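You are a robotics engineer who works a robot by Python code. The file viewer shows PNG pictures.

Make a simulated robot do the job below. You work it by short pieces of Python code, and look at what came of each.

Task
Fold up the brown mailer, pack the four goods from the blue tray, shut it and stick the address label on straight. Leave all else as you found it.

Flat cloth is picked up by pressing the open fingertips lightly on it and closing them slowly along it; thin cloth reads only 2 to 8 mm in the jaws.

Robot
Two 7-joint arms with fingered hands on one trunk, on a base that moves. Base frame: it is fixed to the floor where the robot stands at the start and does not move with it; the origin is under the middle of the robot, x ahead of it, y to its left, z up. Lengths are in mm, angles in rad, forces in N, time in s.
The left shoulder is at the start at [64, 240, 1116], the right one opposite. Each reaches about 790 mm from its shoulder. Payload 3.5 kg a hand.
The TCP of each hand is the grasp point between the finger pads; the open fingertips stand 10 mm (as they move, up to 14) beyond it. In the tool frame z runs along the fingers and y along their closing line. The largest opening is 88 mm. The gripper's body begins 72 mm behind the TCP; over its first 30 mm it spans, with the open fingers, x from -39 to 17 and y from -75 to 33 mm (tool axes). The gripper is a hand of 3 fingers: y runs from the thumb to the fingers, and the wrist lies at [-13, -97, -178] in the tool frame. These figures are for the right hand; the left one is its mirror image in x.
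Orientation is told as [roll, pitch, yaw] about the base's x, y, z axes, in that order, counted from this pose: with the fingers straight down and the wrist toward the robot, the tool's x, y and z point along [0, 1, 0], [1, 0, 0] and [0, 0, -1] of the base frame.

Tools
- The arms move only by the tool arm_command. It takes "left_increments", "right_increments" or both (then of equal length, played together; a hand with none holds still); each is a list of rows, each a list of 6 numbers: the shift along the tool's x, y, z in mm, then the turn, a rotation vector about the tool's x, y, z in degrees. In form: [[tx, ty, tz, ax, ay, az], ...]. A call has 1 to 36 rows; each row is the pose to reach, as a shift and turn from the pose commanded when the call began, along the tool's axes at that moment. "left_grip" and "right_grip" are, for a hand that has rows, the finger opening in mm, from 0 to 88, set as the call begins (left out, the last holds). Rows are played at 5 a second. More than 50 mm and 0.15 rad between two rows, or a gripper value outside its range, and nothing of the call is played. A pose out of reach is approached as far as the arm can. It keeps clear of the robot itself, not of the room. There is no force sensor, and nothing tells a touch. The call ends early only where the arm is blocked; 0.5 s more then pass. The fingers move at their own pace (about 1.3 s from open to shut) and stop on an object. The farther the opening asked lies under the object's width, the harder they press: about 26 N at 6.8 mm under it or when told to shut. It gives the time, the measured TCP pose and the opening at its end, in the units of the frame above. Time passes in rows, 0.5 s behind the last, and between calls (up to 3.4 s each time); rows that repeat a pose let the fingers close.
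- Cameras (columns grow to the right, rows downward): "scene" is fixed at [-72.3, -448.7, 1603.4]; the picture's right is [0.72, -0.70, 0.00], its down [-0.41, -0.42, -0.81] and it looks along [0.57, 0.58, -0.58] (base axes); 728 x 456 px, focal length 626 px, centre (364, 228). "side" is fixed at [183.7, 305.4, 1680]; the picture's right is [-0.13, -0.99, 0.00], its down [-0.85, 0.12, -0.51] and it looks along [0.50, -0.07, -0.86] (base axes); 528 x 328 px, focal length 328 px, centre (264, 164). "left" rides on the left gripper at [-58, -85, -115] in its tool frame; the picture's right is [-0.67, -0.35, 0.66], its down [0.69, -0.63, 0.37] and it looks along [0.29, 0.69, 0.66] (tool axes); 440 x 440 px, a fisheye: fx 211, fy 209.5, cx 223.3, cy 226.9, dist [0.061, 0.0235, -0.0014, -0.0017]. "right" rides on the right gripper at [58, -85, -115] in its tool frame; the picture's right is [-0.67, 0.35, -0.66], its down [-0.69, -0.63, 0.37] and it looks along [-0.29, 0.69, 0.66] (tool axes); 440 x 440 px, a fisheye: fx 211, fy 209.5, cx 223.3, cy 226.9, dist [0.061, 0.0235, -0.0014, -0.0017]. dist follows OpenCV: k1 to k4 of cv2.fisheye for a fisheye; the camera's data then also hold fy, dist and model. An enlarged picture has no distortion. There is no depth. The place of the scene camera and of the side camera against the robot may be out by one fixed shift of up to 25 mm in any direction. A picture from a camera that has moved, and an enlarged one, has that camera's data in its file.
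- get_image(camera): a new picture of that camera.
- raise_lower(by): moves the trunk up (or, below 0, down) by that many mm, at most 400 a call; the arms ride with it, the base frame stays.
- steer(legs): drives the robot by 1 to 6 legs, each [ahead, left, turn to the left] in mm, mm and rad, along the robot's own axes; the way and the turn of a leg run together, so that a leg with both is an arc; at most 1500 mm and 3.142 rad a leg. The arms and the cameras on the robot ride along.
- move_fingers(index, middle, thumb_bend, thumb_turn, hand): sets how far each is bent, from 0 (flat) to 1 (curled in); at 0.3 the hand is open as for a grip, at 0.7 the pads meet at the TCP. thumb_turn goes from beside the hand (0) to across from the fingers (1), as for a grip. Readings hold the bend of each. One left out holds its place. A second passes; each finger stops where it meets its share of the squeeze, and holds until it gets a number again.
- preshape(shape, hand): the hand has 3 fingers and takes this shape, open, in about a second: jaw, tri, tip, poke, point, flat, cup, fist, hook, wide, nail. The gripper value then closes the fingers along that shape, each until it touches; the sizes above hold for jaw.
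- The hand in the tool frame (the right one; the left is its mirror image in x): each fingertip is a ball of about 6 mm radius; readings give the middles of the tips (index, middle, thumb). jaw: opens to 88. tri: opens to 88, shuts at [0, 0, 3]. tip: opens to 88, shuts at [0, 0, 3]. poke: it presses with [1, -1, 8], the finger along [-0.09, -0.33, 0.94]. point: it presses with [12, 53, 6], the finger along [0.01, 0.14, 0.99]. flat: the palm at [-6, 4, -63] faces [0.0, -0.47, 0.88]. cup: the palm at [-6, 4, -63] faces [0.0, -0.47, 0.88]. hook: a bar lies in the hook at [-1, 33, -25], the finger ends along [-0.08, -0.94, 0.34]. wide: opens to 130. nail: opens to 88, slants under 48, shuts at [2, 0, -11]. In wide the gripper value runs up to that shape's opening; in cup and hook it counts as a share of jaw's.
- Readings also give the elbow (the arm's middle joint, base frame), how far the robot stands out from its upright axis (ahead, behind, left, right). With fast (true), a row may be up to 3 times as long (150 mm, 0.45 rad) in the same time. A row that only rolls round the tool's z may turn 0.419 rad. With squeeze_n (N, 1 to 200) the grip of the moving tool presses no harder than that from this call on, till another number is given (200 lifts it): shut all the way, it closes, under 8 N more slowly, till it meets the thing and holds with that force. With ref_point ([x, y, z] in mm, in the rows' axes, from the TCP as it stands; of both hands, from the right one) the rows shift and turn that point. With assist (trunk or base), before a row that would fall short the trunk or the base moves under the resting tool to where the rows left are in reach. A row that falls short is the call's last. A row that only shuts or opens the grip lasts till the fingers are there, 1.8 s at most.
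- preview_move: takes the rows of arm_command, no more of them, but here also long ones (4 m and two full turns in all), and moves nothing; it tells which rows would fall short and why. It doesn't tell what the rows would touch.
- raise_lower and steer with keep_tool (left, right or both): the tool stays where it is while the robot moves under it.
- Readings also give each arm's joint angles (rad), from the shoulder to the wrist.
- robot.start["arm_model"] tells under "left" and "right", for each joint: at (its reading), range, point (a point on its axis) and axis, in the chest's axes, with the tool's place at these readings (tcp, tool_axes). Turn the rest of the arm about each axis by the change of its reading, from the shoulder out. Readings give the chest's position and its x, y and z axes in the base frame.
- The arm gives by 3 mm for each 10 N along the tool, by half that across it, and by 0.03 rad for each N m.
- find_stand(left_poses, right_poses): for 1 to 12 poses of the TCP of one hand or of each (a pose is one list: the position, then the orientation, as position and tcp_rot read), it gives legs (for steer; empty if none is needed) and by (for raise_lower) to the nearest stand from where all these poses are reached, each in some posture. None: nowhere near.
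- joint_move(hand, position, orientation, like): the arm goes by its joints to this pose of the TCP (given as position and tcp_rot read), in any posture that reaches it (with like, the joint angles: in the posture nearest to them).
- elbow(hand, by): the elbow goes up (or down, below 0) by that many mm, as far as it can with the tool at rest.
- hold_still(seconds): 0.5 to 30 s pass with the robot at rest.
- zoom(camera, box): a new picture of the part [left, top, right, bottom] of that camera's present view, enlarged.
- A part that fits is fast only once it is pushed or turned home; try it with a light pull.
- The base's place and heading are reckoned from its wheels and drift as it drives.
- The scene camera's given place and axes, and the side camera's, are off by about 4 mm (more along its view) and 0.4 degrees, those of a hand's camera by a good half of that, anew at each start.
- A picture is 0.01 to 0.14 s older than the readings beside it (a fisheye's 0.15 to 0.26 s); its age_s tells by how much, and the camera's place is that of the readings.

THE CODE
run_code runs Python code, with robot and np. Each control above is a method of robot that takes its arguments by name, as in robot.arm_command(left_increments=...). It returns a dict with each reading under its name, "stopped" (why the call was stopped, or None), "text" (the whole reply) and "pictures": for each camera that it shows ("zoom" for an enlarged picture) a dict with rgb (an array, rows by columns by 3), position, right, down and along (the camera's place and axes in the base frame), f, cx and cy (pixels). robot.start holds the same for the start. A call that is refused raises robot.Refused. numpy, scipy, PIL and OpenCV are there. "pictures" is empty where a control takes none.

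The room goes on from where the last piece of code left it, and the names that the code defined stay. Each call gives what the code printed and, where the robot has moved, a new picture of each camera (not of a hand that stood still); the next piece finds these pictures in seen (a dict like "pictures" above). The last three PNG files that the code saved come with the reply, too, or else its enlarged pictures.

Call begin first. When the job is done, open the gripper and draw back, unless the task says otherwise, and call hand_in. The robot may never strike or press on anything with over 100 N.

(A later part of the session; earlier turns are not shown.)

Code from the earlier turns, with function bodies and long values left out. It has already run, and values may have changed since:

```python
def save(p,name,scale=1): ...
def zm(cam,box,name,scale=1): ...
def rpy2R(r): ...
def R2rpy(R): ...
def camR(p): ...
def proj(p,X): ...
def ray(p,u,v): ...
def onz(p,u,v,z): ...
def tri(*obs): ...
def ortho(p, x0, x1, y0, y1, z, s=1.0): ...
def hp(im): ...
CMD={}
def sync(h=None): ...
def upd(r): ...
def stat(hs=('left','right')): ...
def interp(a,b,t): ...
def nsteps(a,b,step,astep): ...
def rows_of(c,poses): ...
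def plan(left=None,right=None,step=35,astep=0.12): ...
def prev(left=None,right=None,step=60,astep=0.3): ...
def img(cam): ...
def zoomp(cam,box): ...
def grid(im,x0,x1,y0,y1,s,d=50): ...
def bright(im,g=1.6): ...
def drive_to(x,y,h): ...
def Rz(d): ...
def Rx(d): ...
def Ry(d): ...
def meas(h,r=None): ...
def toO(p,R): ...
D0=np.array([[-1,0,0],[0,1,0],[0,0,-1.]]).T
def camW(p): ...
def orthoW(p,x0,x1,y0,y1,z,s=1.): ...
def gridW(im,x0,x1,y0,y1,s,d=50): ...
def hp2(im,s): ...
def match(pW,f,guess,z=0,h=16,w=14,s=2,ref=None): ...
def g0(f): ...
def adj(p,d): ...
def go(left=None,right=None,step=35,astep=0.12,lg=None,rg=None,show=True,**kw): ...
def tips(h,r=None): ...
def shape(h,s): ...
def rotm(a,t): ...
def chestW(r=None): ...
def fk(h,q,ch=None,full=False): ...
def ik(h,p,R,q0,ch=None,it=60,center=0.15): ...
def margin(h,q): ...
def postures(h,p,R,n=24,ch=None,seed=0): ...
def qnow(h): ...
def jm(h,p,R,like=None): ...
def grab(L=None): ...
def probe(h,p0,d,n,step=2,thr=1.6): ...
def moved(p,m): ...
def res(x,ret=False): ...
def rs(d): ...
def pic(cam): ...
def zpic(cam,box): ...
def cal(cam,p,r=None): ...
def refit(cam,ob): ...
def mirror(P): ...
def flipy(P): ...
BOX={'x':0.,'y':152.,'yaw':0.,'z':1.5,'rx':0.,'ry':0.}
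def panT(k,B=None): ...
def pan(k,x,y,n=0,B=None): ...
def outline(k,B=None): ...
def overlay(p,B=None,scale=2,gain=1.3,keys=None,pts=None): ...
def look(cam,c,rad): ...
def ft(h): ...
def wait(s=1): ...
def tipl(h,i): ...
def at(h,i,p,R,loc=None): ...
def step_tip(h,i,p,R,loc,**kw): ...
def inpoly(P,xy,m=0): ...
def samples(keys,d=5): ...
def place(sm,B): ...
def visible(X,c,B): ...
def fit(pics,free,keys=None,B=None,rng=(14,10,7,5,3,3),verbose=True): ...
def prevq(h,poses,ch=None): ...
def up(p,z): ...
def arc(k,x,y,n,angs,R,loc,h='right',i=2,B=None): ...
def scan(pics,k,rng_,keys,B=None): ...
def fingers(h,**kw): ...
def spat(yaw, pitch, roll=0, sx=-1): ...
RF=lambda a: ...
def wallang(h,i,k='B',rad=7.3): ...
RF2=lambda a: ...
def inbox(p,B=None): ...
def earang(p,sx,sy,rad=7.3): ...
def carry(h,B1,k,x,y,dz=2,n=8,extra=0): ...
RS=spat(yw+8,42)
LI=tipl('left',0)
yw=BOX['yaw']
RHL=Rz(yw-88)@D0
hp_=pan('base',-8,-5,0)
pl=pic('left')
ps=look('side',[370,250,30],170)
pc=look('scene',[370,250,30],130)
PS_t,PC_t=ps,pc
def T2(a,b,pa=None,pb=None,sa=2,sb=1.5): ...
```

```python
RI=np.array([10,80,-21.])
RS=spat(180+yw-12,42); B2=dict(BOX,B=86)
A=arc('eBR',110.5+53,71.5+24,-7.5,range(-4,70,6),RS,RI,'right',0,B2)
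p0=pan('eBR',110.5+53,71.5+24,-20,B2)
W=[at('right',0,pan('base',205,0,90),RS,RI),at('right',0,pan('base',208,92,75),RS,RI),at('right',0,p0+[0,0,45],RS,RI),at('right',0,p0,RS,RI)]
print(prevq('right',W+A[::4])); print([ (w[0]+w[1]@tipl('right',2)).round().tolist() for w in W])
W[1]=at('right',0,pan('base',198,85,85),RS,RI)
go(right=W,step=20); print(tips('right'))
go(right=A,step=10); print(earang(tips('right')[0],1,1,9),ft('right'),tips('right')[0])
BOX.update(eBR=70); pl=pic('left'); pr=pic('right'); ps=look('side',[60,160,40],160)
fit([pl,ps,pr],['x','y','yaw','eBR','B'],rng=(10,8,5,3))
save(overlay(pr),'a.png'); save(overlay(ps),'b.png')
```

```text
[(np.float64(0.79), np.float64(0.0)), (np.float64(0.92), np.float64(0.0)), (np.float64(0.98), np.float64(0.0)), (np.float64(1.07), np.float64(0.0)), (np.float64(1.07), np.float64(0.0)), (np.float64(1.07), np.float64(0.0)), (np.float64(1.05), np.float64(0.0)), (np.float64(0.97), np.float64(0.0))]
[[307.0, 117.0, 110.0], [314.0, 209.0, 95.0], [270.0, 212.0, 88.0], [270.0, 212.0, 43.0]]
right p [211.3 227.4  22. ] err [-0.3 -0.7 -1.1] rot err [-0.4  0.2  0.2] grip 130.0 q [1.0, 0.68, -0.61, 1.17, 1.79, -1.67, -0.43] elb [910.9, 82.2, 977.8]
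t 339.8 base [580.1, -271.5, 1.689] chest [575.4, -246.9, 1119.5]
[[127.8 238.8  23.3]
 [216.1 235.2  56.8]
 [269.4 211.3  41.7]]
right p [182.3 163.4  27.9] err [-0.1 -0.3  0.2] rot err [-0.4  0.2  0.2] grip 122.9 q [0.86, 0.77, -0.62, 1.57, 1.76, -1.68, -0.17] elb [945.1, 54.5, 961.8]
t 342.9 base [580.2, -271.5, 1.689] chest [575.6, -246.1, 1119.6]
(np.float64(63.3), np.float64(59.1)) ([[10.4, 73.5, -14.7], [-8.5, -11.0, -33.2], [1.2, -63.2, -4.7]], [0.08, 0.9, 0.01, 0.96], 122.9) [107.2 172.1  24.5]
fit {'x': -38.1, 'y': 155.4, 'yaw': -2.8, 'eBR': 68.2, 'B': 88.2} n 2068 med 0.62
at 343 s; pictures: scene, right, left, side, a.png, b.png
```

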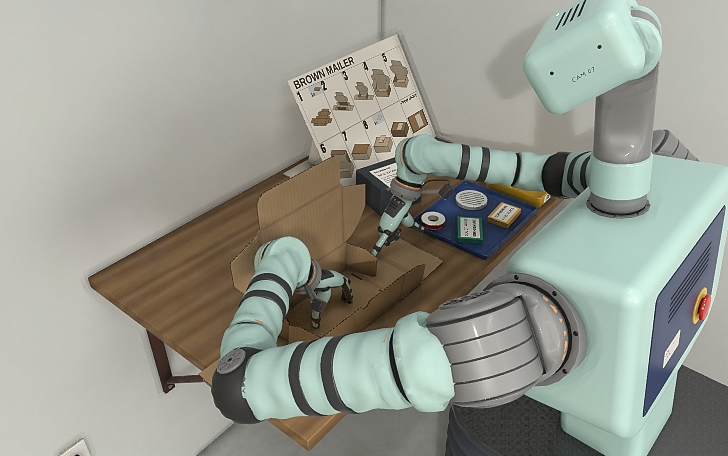

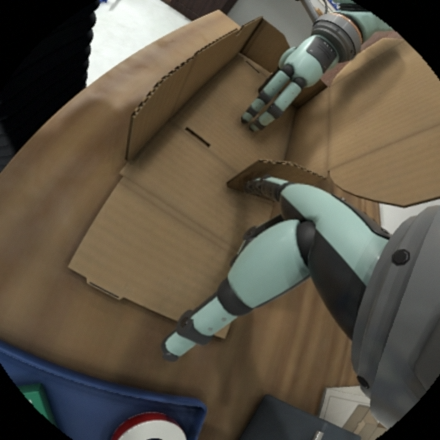

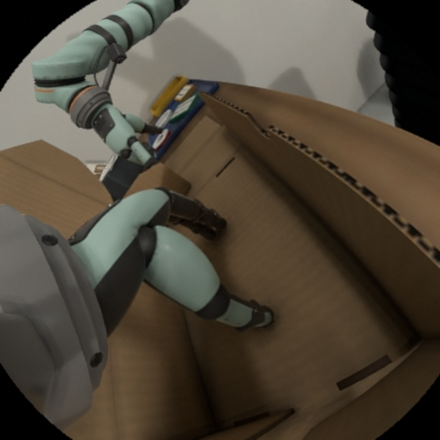

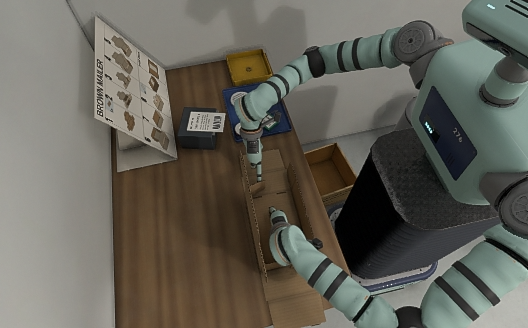

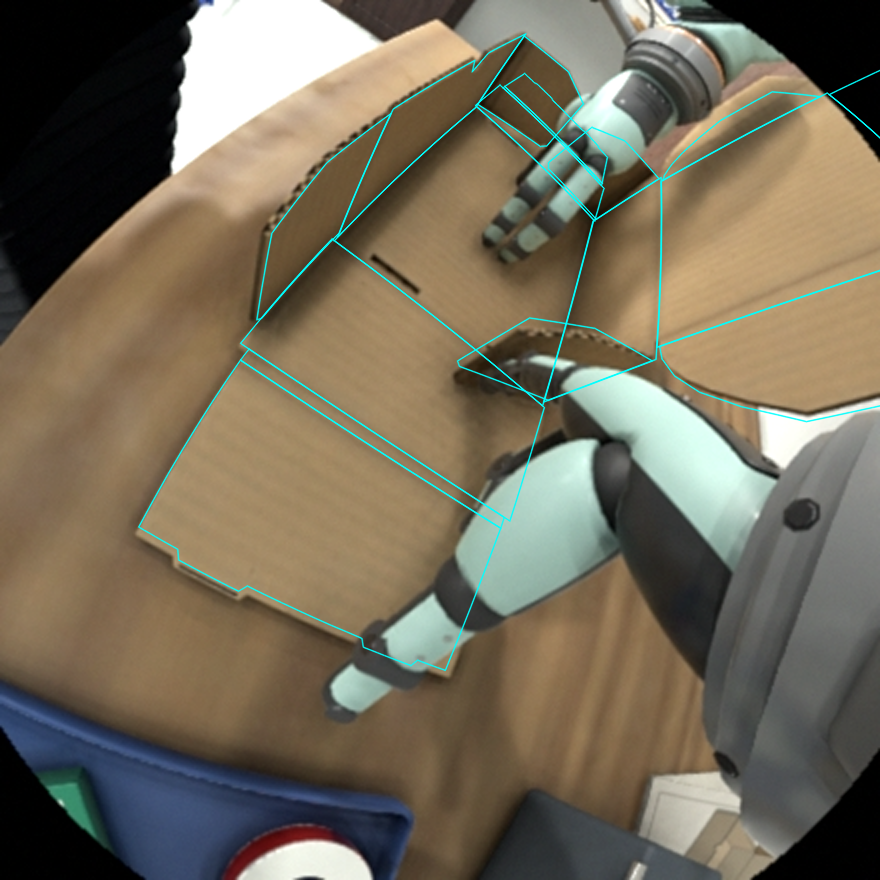

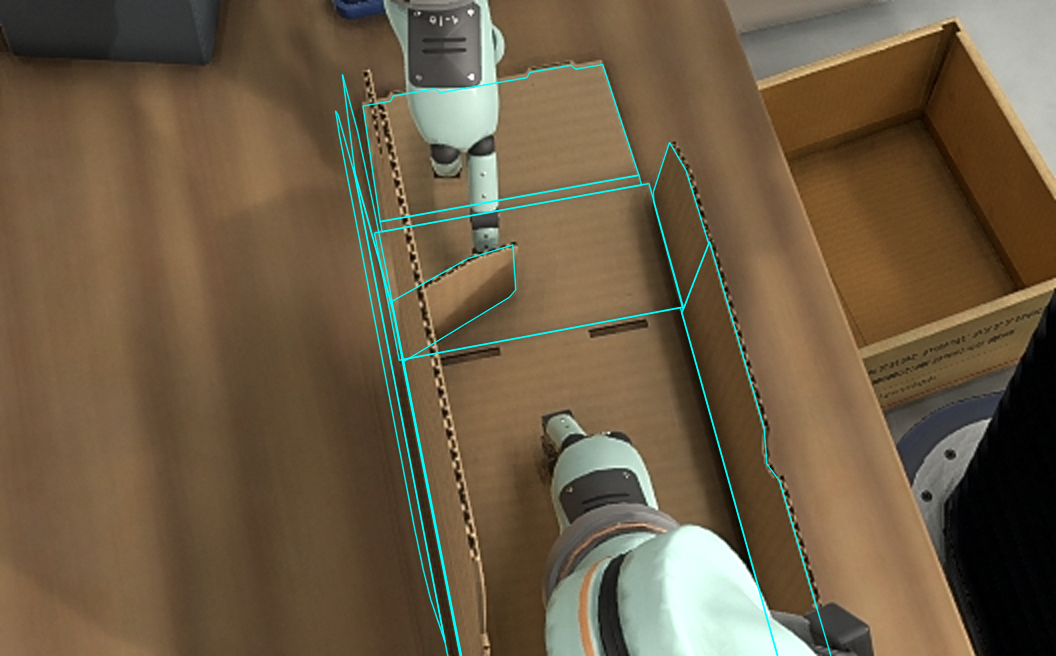

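```python
RI=tipl('right',0); B2=dict(BOX,B=91)
go(right=arc('eBR',110.5+52,71.5+23,-9,range(72,115,6),RS,RI,'right',0,B2),step=8); print(earang(tips('right')[0],1,1,9.5),ft('right'))
BOX.update(eBR=116,B=91); pl=pic('left'); pr=pic('right'); ps=look('side',[60,160,40],140)
fit([pl,ps,pr],['eBR','B'],keys=['eBR','B','lid','fR'],rng=(10,8,5,3))
save(overlay(pr),'a.png'); save(overlay(ps),'b.png')
```

```text
right p [135.6 158.4  26.3] err [ 0.2 -3.2 -0.9] rot err [-0.4  0.2  0.3] grip 120.6 q [0.9, 0.69, -0.68, 1.58, 1.7, -1.66, -0.07] elb [918.1, 61.6, 955.8]
t 347.8 base [580.2, -271.5, 1.689] chest [575.6, -246.0, 1119.6]
(np.float64(108.5), np.float64(65.3)) ([[18.1, 71.1, -13.0], [-8.5, -11.0, -33.2], [1.2, -63.2, -4.7]], [0.1, 0.9, 0.01, 0.96], 120.6)
fit {'eBR': 111.3, 'B': 88.6} n 535 med 0.63
at 348 s; pictures: scene, right, side, a.png, b.png
```

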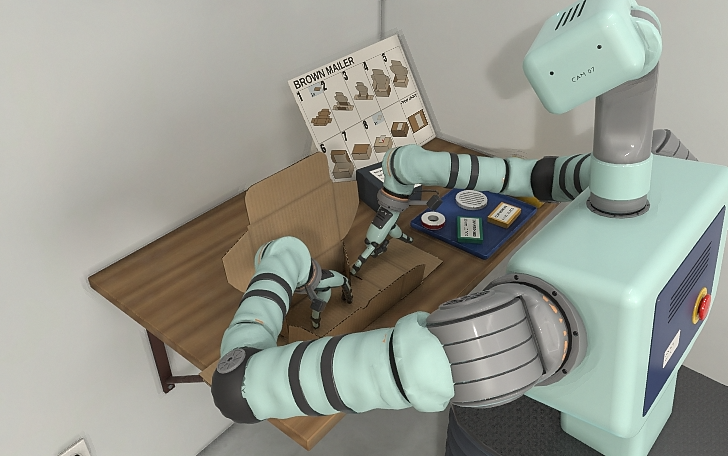

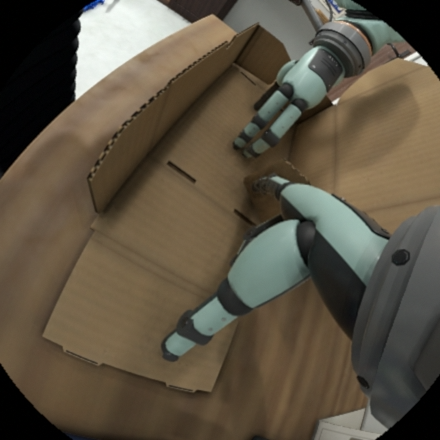

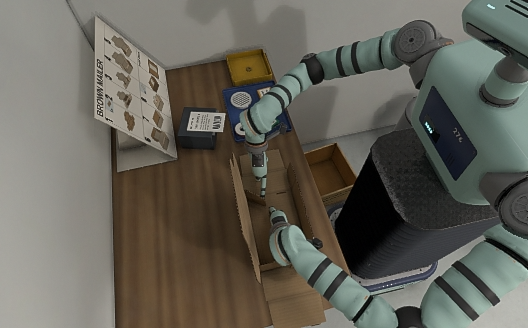

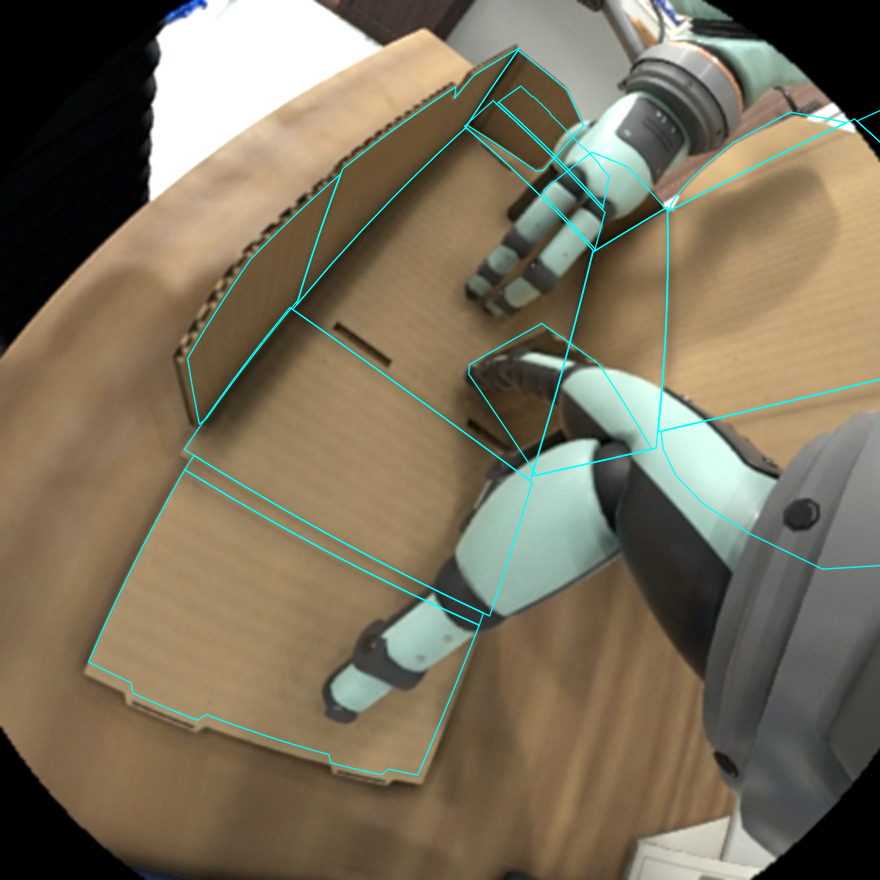

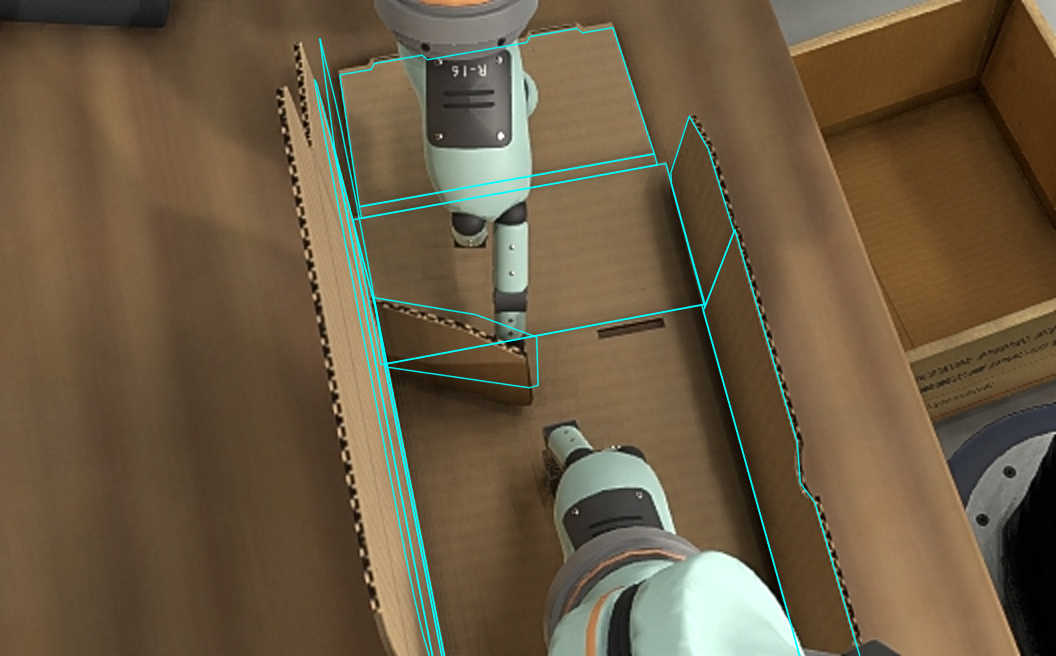

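```python
RI=np.array([11,77,-18.])
go(right=arc('eBR',110.5+52,71.5+23,-9,range(108,47,-6),RS,RI,'right',0,B2),step=10,show=False)
RS=spat(180+yw-8,42); B2=dict(BOX,F=87)
p0=pan('eFR',110.5+52,-71.5-24,-22,B2)
go(right=[at('right',0,pan('base',200,0,60),RS,RI),at('right',0,pan('base',205,-98,60),RS,RI),at('right',0,p0,RS,RI)],step=20); print(tips('right'),ft('right'))
BOX.update(eBR=85,B=84); pl=pic('left'); pr=pic('right'); ps=look('side',[60,160,40],140)
fit([pl,ps,pr],['eBR','B','F'],keys=['eBR','B','lid','fR','F','eFR'],rng=(14,10,8,5,3))
save(overlay(ps),'a.png')
go(right=arc('eFR',110.5+52,-71.5-24,-7.5,range(-4,70,6),RS,RI,'right',0,B2),step=10); print(earang(tips('right')[0],1,-1,9),ft('right'),tips('right')[0])
BOX.update(eFR=68); pl=pic('left'); pr=pic('right'); ps=look('side',[60,130,40],140)
fit([pl,ps,pr],['x','y','yaw','eFR','F'],rng=(10,8,5,3))
save(overlay(ps),'b.png')
```

```text
right p [198.7  46.4  24.4] err [-0.4 -2.2 -1.1] rot err [-0.4  0.2  0.2] grip 130.7 q [0.57, 0.97, -0.56, 2.04, 1.74, -1.63, -0.08] elb [1015.7, -15.9, 959.0]
t 356.4 base [580.2, -271.5, 1.689] chest [575.7, -246.6, 1121.1]
[[114.   52.5  25.3]
 [203.   54.5  59.2]
 [257.7  34.4  44.1]] ([[9.4, 81.7, -21.1], [-8.5, -11.0, -33.2], [1.2, -63.2, -4.7]], [0.0, 0.9, 0.01, 0.96], 130.7)
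fit {'eBR': 89.1, 'B': 84.1, 'F': 83.5} n 925 med 0.5
right p [176.4 115.8  28.3] err [-0.6 -1.7 -0.7] rot err [-0.4  0.2  0.2] grip 123.2 q [0.77, 0.83, -0.61, 1.77, 1.77, -1.69, -0.12] elb [965.4, 28.5, 953.1]
t 360.5 base [580.2, -271.5, 1.689] chest [575.6, -246.4, 1121.4]
(np.float64(67.2), np.float64(54.3)) ([[7.8, 75.1, -14.1], [-8.5, -11.0, -33.2], [1.2, -63.2, -4.7]], [0.07, 0.9, 0.01, 0.96], 123.2) [100.  121.9  24. ]
fit {'x': -38.2, 'y': 154.3, 'yaw': -2.3, 'eFR': 70.0, 'F': 88.8} n 2001 med 0.66
at 361 s; pictures: scene, right, side, a.png, b.png
```

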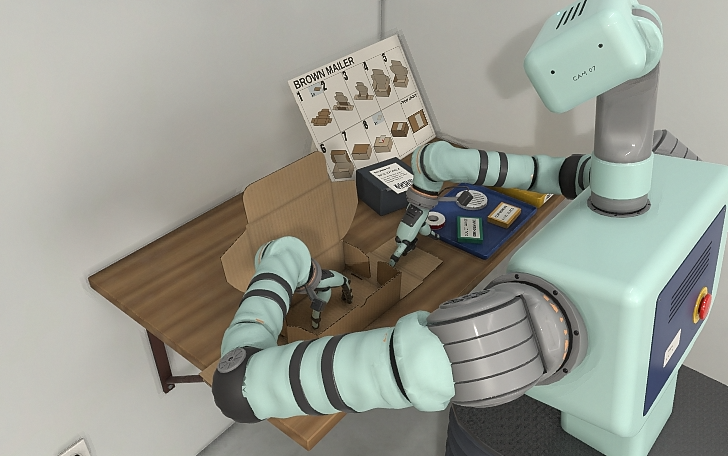

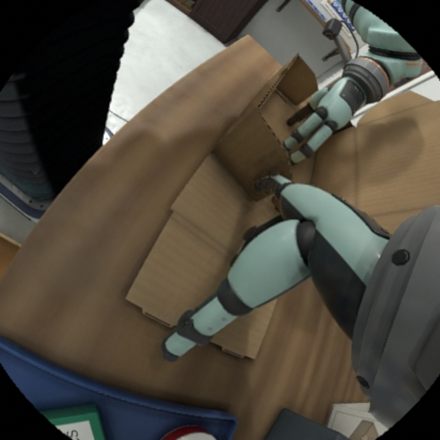

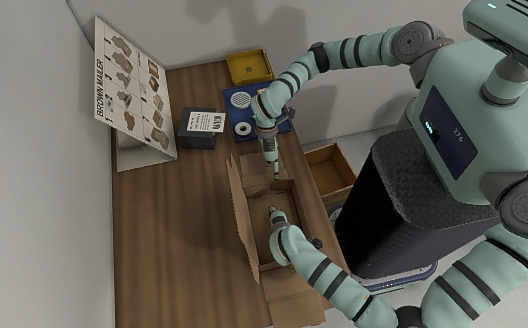

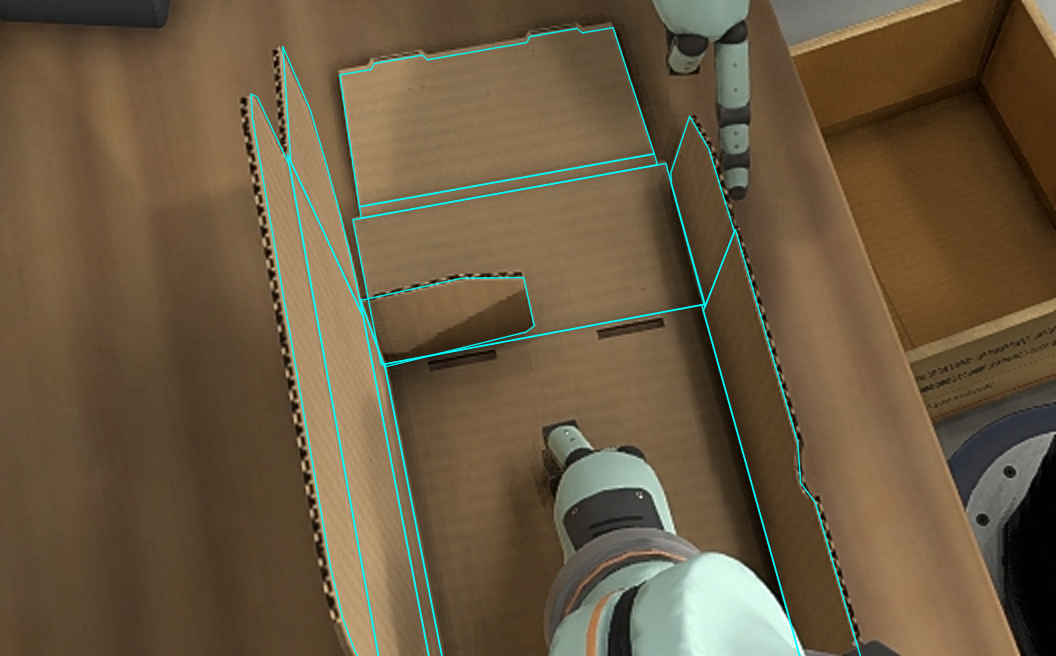

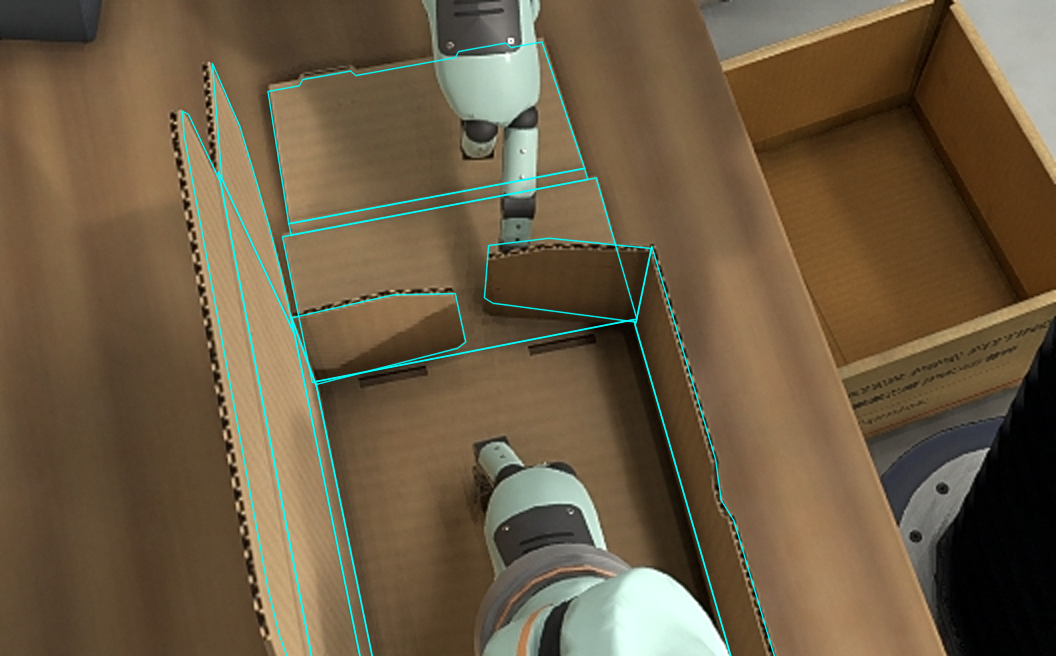

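```python
RI=tipl('right',0); B2=dict(BOX,F=89)
go(right=arc('eFR',110.5+52,-71.5-23,-9,range(72,115,6),RS,RI,'right',0,B2),step=8); print(earang(tips('right')[0],1,-1,9.5),ft('right'))
BOX.update(eFR=118); ps=look('side',[60,130,40],140); fit([ps],['eFR'],keys=['eFR'],rng=(8,5,3)); save(overlay(ps),'a.png')
go(right=arc('eFR',110.5+52,-71.5-23,-9,range(108,47,-6),RS,RI,'right',0,B2),step=10,show=False)
go(right=at('right',0,pan('base',190,-20,100),RS,RI),step=20); wait(1)
BOX.update(eFR=87,F=85); pl=pic('left'); pr=pic('right'); ps=look('side',[0,140,40],170)
fit([pl,ps,pr],['x','y','yaw','eBR','eFR','eBL','eFL','B','F'],rng=(10,8,5,3))
save(overlay(ps),'b.png'); save(overlay(pr),'c.png')
```

```text
right p [132.4 122.4  29.3] err [-2.4 -0.8 -0.6] rot err [-0.4  0.2  0.2] grip 137.3 q [0.84, 0.74, -0.68, 1.74, 1.72, -1.69, -0.04] elb [938.0, 49.1, 949.9]
t 363.2 base [580.2, -271.5, 1.689] chest [575.7, -246.1, 1121.4]
(np.float64(124.3), np.float64(66.9)) ([[0.5, 87.0, -29.8], [-8.5, -11.0, -33.2], [1.2, -63.2, -4.7]], [0.0, 0.9, 0.01, 0.96], 137.3)
fit {'eFR': 122.2} n 47 med 0.6
right p [228.  117.2 106.2] err [ 0.7 -2.9  0.2] rot err [-0.3  0.4  0.2] grip 129.9 q [0.84, 1.03, -0.54, 1.82, 2.03, -1.77, -0.11] elb [1008.1, 32.1, 1010.4]
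t 367.9 base [580.2, -271.5, 1.689] chest [576.0, -246.3, 1120.8]
fit {'x': -39.0, 'y': 154.4, 'yaw': -2.5, 'eBR': 87.9, 'eFR': 81.8, 'eBL': 92.2, 'eFL': 84.8, 'B': 83.8, 'F': 84.2} n 2294 med 0.58
at 369 s; pictures: scene, right, side, a.png, b.png, c.png
```

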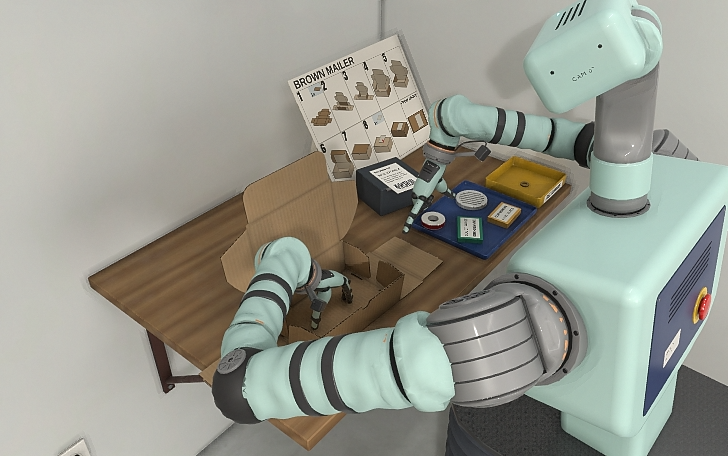

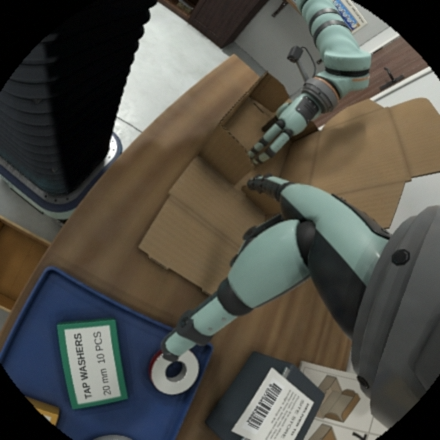

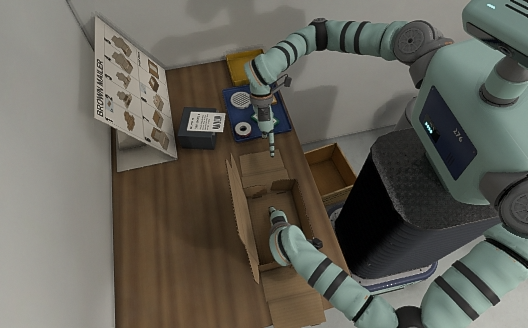

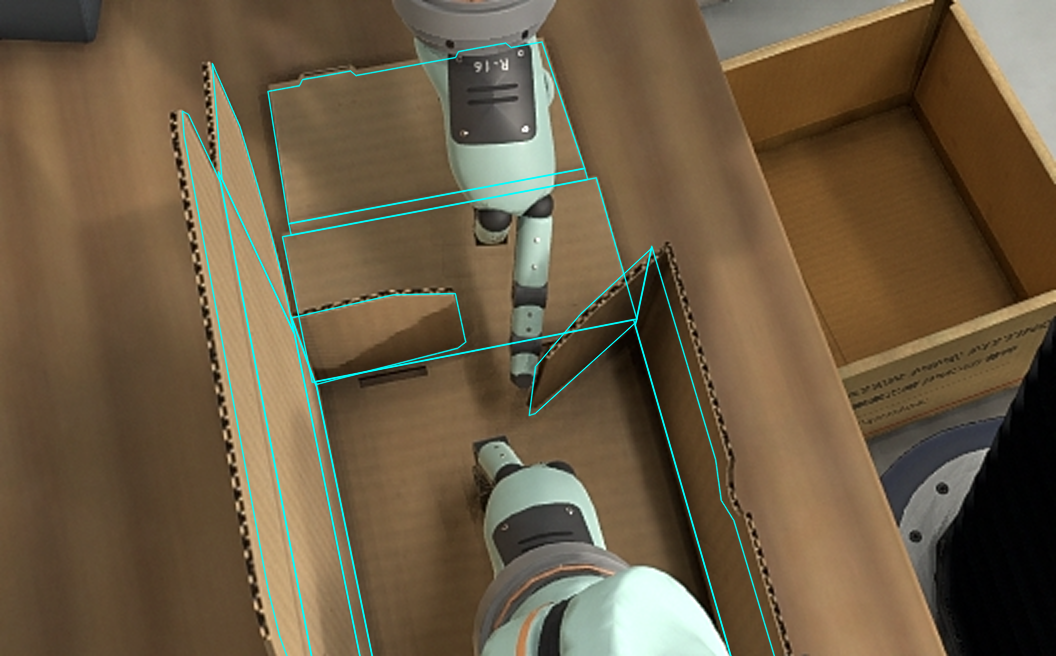

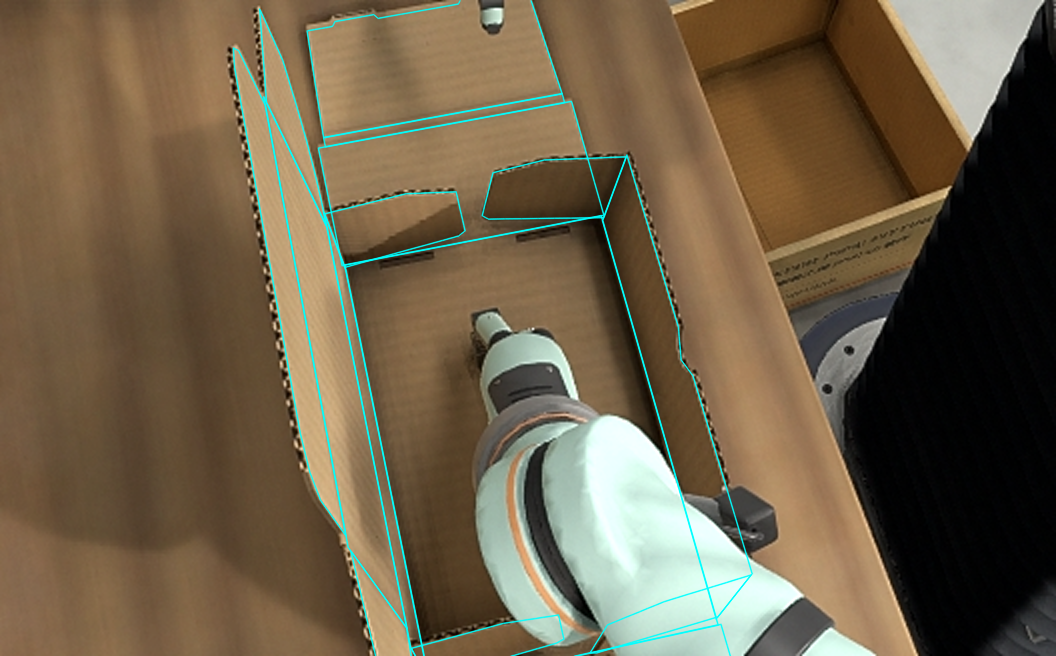

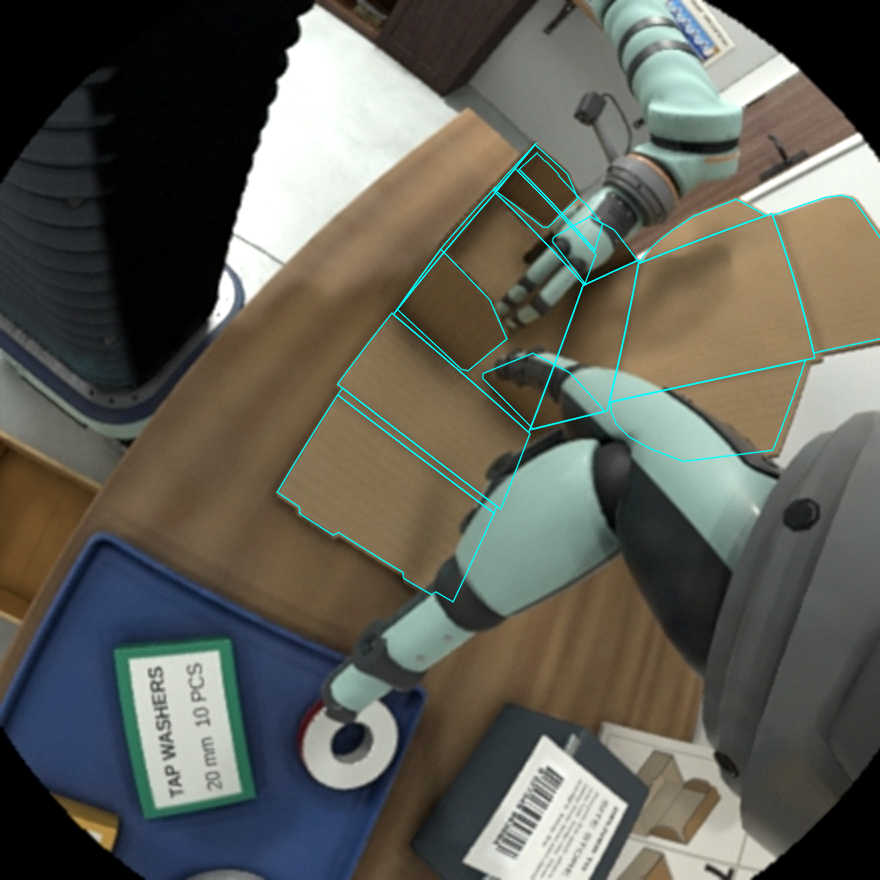

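```python
shape('right','jaw')
go(left=[(CMD['left'][0]+[0,0,25],None),(up(pan('base',-8,-10),125),None),(up(pan('base',-250,-20),125),Rz(-70)@D0)],right=(up(pan('base',170,-10),125),Rz(yw+88)@D0),step=25,rg=66)
fingers('left',index=0,middle=0.9,thumb_bend=0.1,thumb_turn=1); wait(1.5)
RH=Rz(yw+88)@D0; hp_=pan('base',40,0,0)
go(right=[(up(hp_,120),RH),(up(hp_,25),RH)],show=False); go(right=(up(hp_,3),RH),step=6); print(tips('right'))
pc=look('scene',[-100,150,40],200); pl=pic('left'); ps=look('side',[-80,150,40],220)
fit([pc,ps,pl],['x','y','yaw'],rng=(8,5,3))
def sidepath(n,states,rho,off,R,loc,h,i=0,y=0):
    out=[]; sx=1 if n=='R' else -1
    for al,ph in states:
        B=dict(BOX); B['o'+n]=al; B['s'+n]=ph/2; B['i'+n]=ph/2
        out.append(at(h,i,pan('i'+n,sx*(193+(rho(al,ph) if callable(rho) else rho)),y,-off,B),R(al,ph) if callable(R) else R,loc))
    return out
LI=np.array([-10,81,-21.])
RF=lambda al,ph:spat(15,np.interp(al+ph,[0,110,190],[12,22,45]))
st1=[(a,min(22,.75*a)) for a in range(0,91,5)]
A=sidepath('L',st1,54,8,RF,LI,'left')
W=[at('left',0,[-345,160,50],RF(0,0),LI),at('left',0,[-335,163,-16],RF(0,0),LI),at('left',0,[-292,165,-16],RF(0,0),LI)]
print(prevq('left',W+A[::3])); prev(left=W+A[::2]); print(pan('iL',-247,0,-8),pan('iL',-267,0))
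```

```text
right jaw [0.31, 0.3, 0.34, 0.97] [[4.5, 48.0, 2.6], [-10.3, 51.1, 2.7], [0.4, -49.5, 0.5]]
left p [-288.7  145.6  125.6] err [1.  0.2 0.6] rot err [ 0.2 -0.2  0.1] grip 79.5 q [0.87, 1.43, -0.78, 1.84, 2.2, -1.09, -0.44] elb [45.9, -130.0, 1098.7]
right p [128.6 136.7 124.3] err [-1.8 -0.2 -0.7] rot err [-0.2  0.2  0.3] grip 66.1 q [0.9, 0.82, -0.51, 1.77, 2.04, -1.7, -0.17] elb [955.5, 57.4, 981.1]
t 374.7 base [580.2, -271.5, 1.689] chest [574.5, -245.0, 1119.6]
left ([[-8.7, 72.7, -11.6], [8.0, -3.7, -12.6], [-1.1, -62.7, -3.5]], [0.08, 0.79, 0.11, 0.96], 121.4)
right p [ -2.  151.   11.1] err [-2.9 -1.7  8.1] rot err [0.  0.5 0.2] grip 64.9 q [0.91, 0.42, -0.7, 1.46, 1.62, -1.46, -0.3] elb [847.0, 58.3, 924.0]
t 380.7 base [580.2, -271.5, 1.689] chest [573.7, -247.5, 1120.8]
[[-41.5 149.6   7.7]
 [-38.8 162.6   8.4]
 [ 38.3 148.    9.1]]
fit {'x': -39.0, 'y': 154.6, 'yaw': -2.6} n 3226 med 0.71
[(np.float64(0.33), np.float64(0.0)), (np.float64(0.56), np.float64(0.0)), (np.float64(0.71), np.float64(0.0)), (np.float64(0.75), np.float64(0.0)), (np.float64(0.74), np.float64(0.0)), (np.float64(0.74), np.float64(0.0)), (np.float64(0.75), np.float64(0.0)), (np.float64(0.78), np.float64(0.0)), (np.float64(0.76), np.float64(0.0)), (np.float64(0.71), np.float64(0.0))]
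every row is in reach
left fingertips at the last pose, as now bent (base frame): [[390.0, 212.0, 894.0], [297.0, 190.0, 897.0], [257.0, 162.0, 863.0]]
[-285.9  165.9   -2.4] [-305.7  166.8    6.3]
at 381 s; pictures: scene, right, left, side, 476_zoom.png, 478_zoom.png
```

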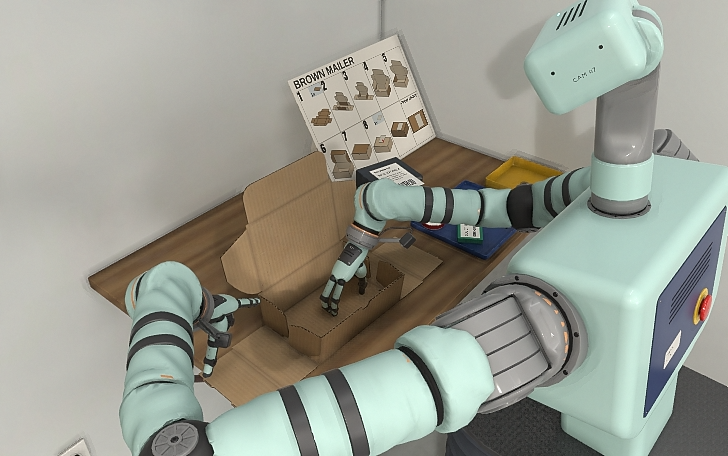

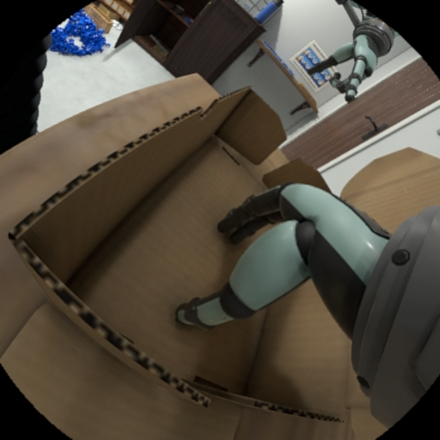

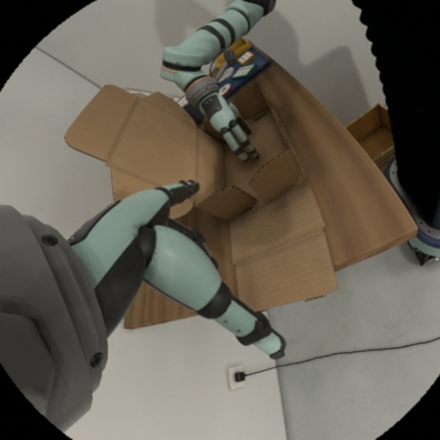

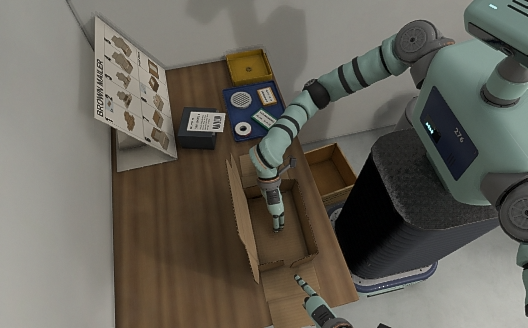

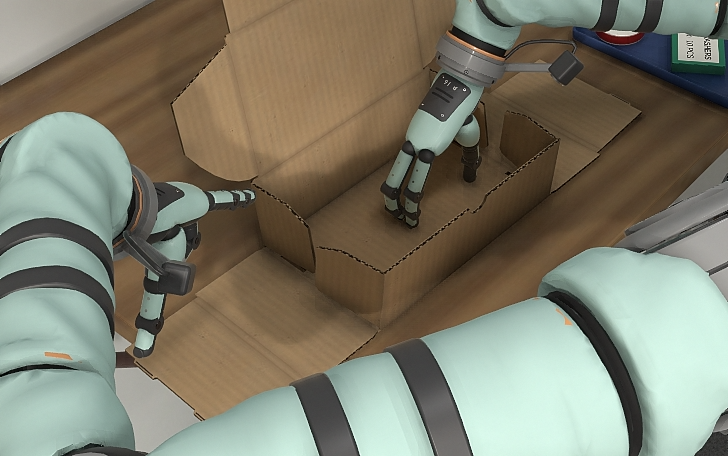

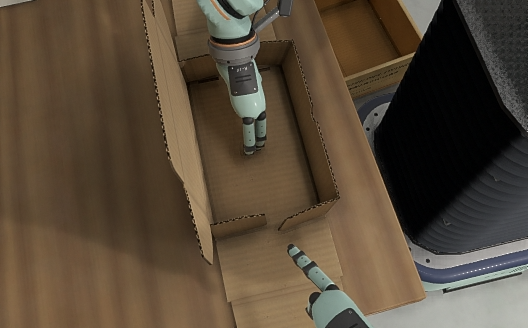

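```python
BOX.update(oL=0,oR=0)
A=sidepath('L',st1,lambda al,ph:np.interp(al,[0,20],[60,53]),8,RF,LI,'left')
go(left=W,step=25); print(tips('left'))
go(left=A[:10],step=15); print(tips('left'),tips('right'))
BOX.update(oL=45,sL=10,iL=10)
pc=look('scene',[-150,150,60],170); pl=pic('left'); pr=pic('right'); ps=look('side',[-110,150,40],200)
fit([pc,ps,pr],['oL','iL','eFL','eBL','F','B'],rng=(10,8,5,3))
save(overlay(pc,scale=1.5),'a.png'); save(overlay(ps),'b.png')
```

```text
left p [-363.3  155.3  -60.1] err [ 0.9 -0.7 -1.6] rot err [ 0.  -0.3  0.2] grip 130.9 q [0.52, 0.95, -0.47, 1.07, 2.47, -1.36, -1.3] elb [96.7, -137.3, 950.2]
t 384.3 base [580.2, -271.5, 1.689] chest [573.9, -247.0, 1121.5]
[[-291.5  163.9  -16.3]
 [-385.1  157.6  -31.7]
 [-422.   138.1  -74.3]]
left p [-310.9  154.    70.6] err [1.  0.4 1.1] rot err [ 0.1 -0.5  0.1] grip 125.2 q [0.58, 1.22, -0.5, 1.61, 2.33, -1.22, -0.8] elb [56.6, -146.3, 1021.0]
t 388.0 base [580.2, -271.5, 1.689] chest [573.7, -246.8, 1121.4]
[[-238.1  161.2  100.3]
 [-329.8  157.   101. ]
 [-370.7  136.6   62.7]] [[-39.5 150.    8.3]
 [-38.4 163.    8.4]
 [ 38.7 148.5   9.1]]
fit {'oL': 45.1, 'iL': 7.9, 'eFL': 83.6, 'eBL': 92.4, 'F': 84.3, 'B': 83.8} n 2591 med 0.66
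at 388 s; pictures: scene, left, side, a.png, b.png
```

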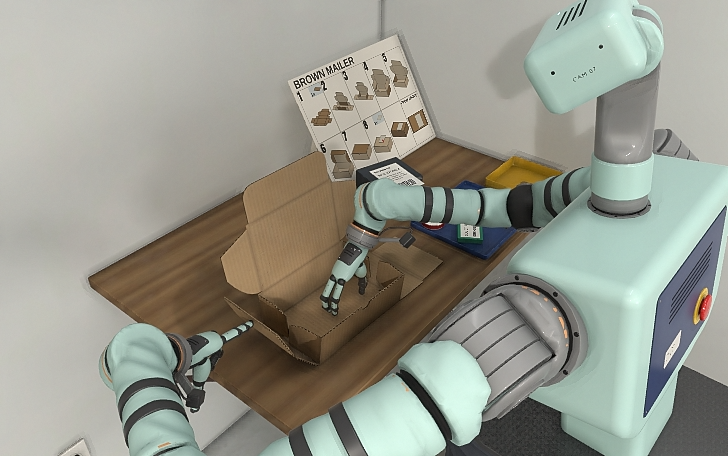

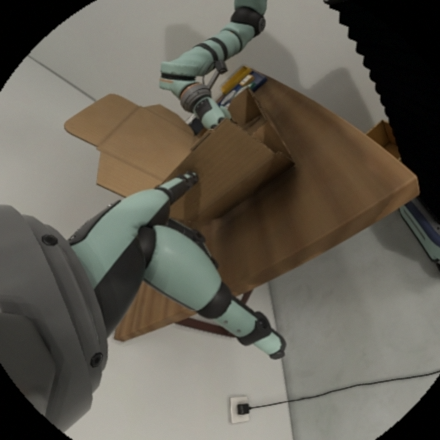

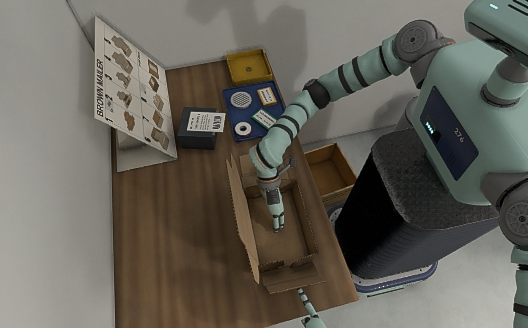

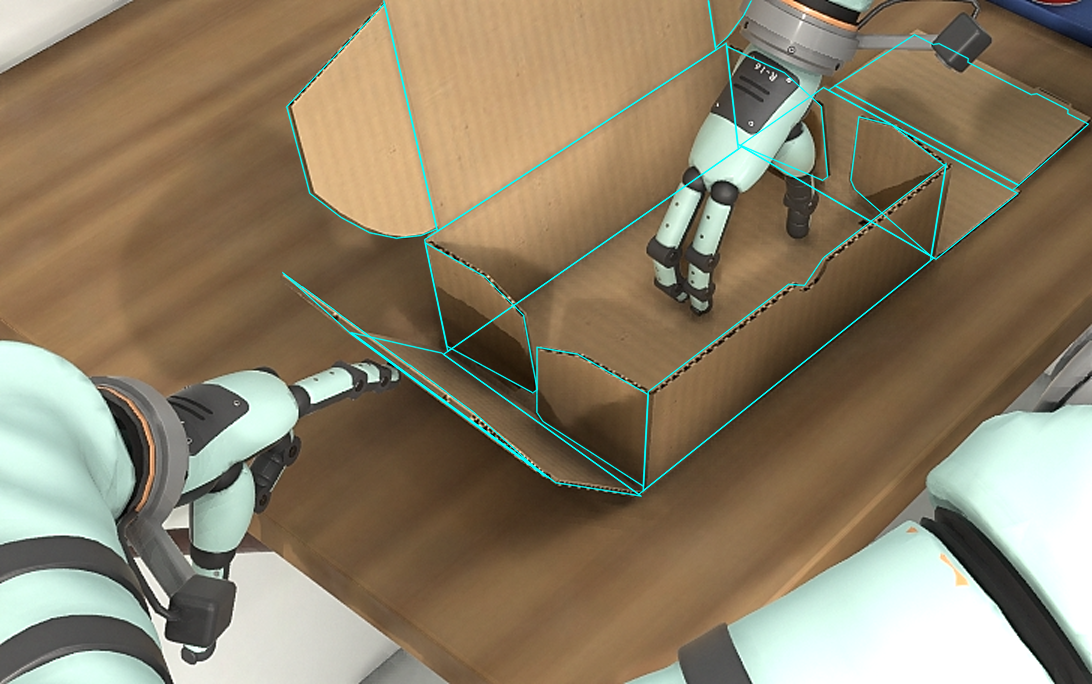

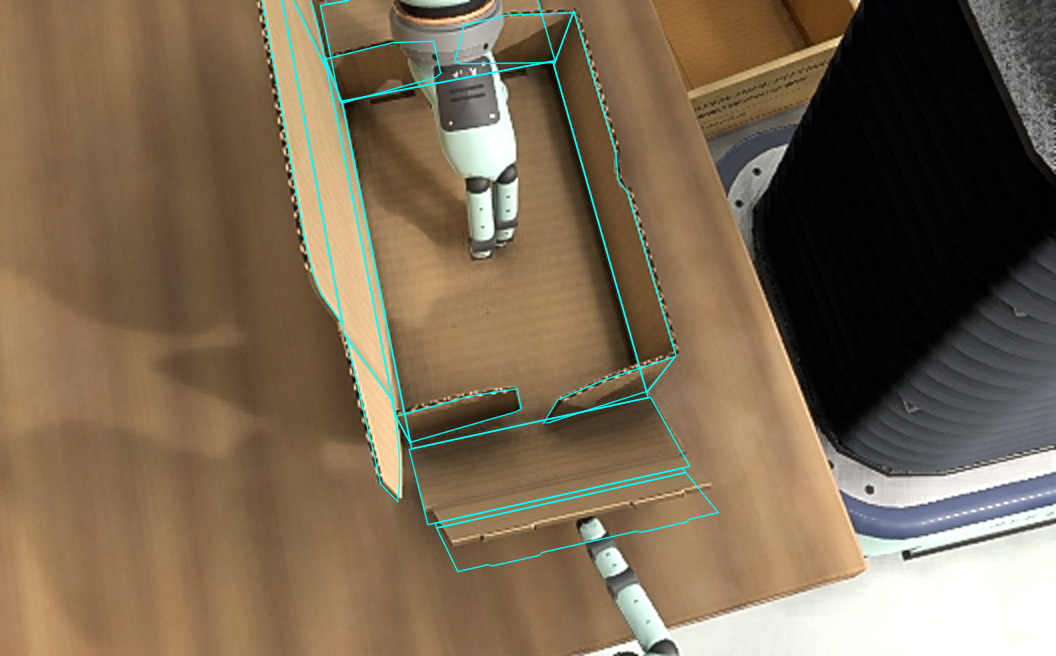

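```python
st=[(a,26) for a in range(50,91,5)]+[(90,p) for p in range(32,57,6)]
go(left=sidepath('L',st,52,8.5,RF,LI,'left'),step=15); print(tips('left'),ft('left'),tips('right'))
BOX.update(oL=88,sL=32,iL=28,eFL=90,eBL=92)
pc=look('scene',[-130,150,70],150); pl=pic('left'); pr=pic('right'); ps=look('side',[-110,150,60],160)
fit([pc,ps,pr],['x','y','yaw','oL','sL','iL','F','B'],rng=(10,8,5,3))
save(overlay(pc,scale=1.5),'a.png'); save(overlay(ps),'b.png'); save(overlay(pr),'c.png')
```

```text
left p [-193.   148.5  102.3] err [0.4 2.2 0.6] rot err [ 0.3 -0.3  0.6] grip 135.6 q [0.97, 1.12, -0.81, 1.85, 1.92, -1.28, -0.1] elb [85.3, -63.5, 1046.0]
t 391.7 base [580.2, -271.5, 1.689] chest [574.1, -246.6, 1121.4]
[[-104.5  152.   123. ]
 [-204.2  153.4  136.1]
 [-252.7  130.6  110.1]] ([[-20.4, 84.5, -26.7], [7.9, -11.7, -33.1], [-1.1, -62.7, -3.5]], [0.0, 0.9, 0.12, 0.96], 135.6) [[-39.5 150.    8.3]
 [-38.4 163.    8.4]
 [ 38.7 148.5   9.1]]
fit {'x': -37.8, 'y': 154.9, 'yaw': -2.7, 'oL': 90.4, 'sL': 57.0, 'iL': -9.5, 'F': 82.8, 'B': 83.9} n 2255 med 0.52
at 392 s; pictures: scene, left, side, a.png, b.png, c.png
```

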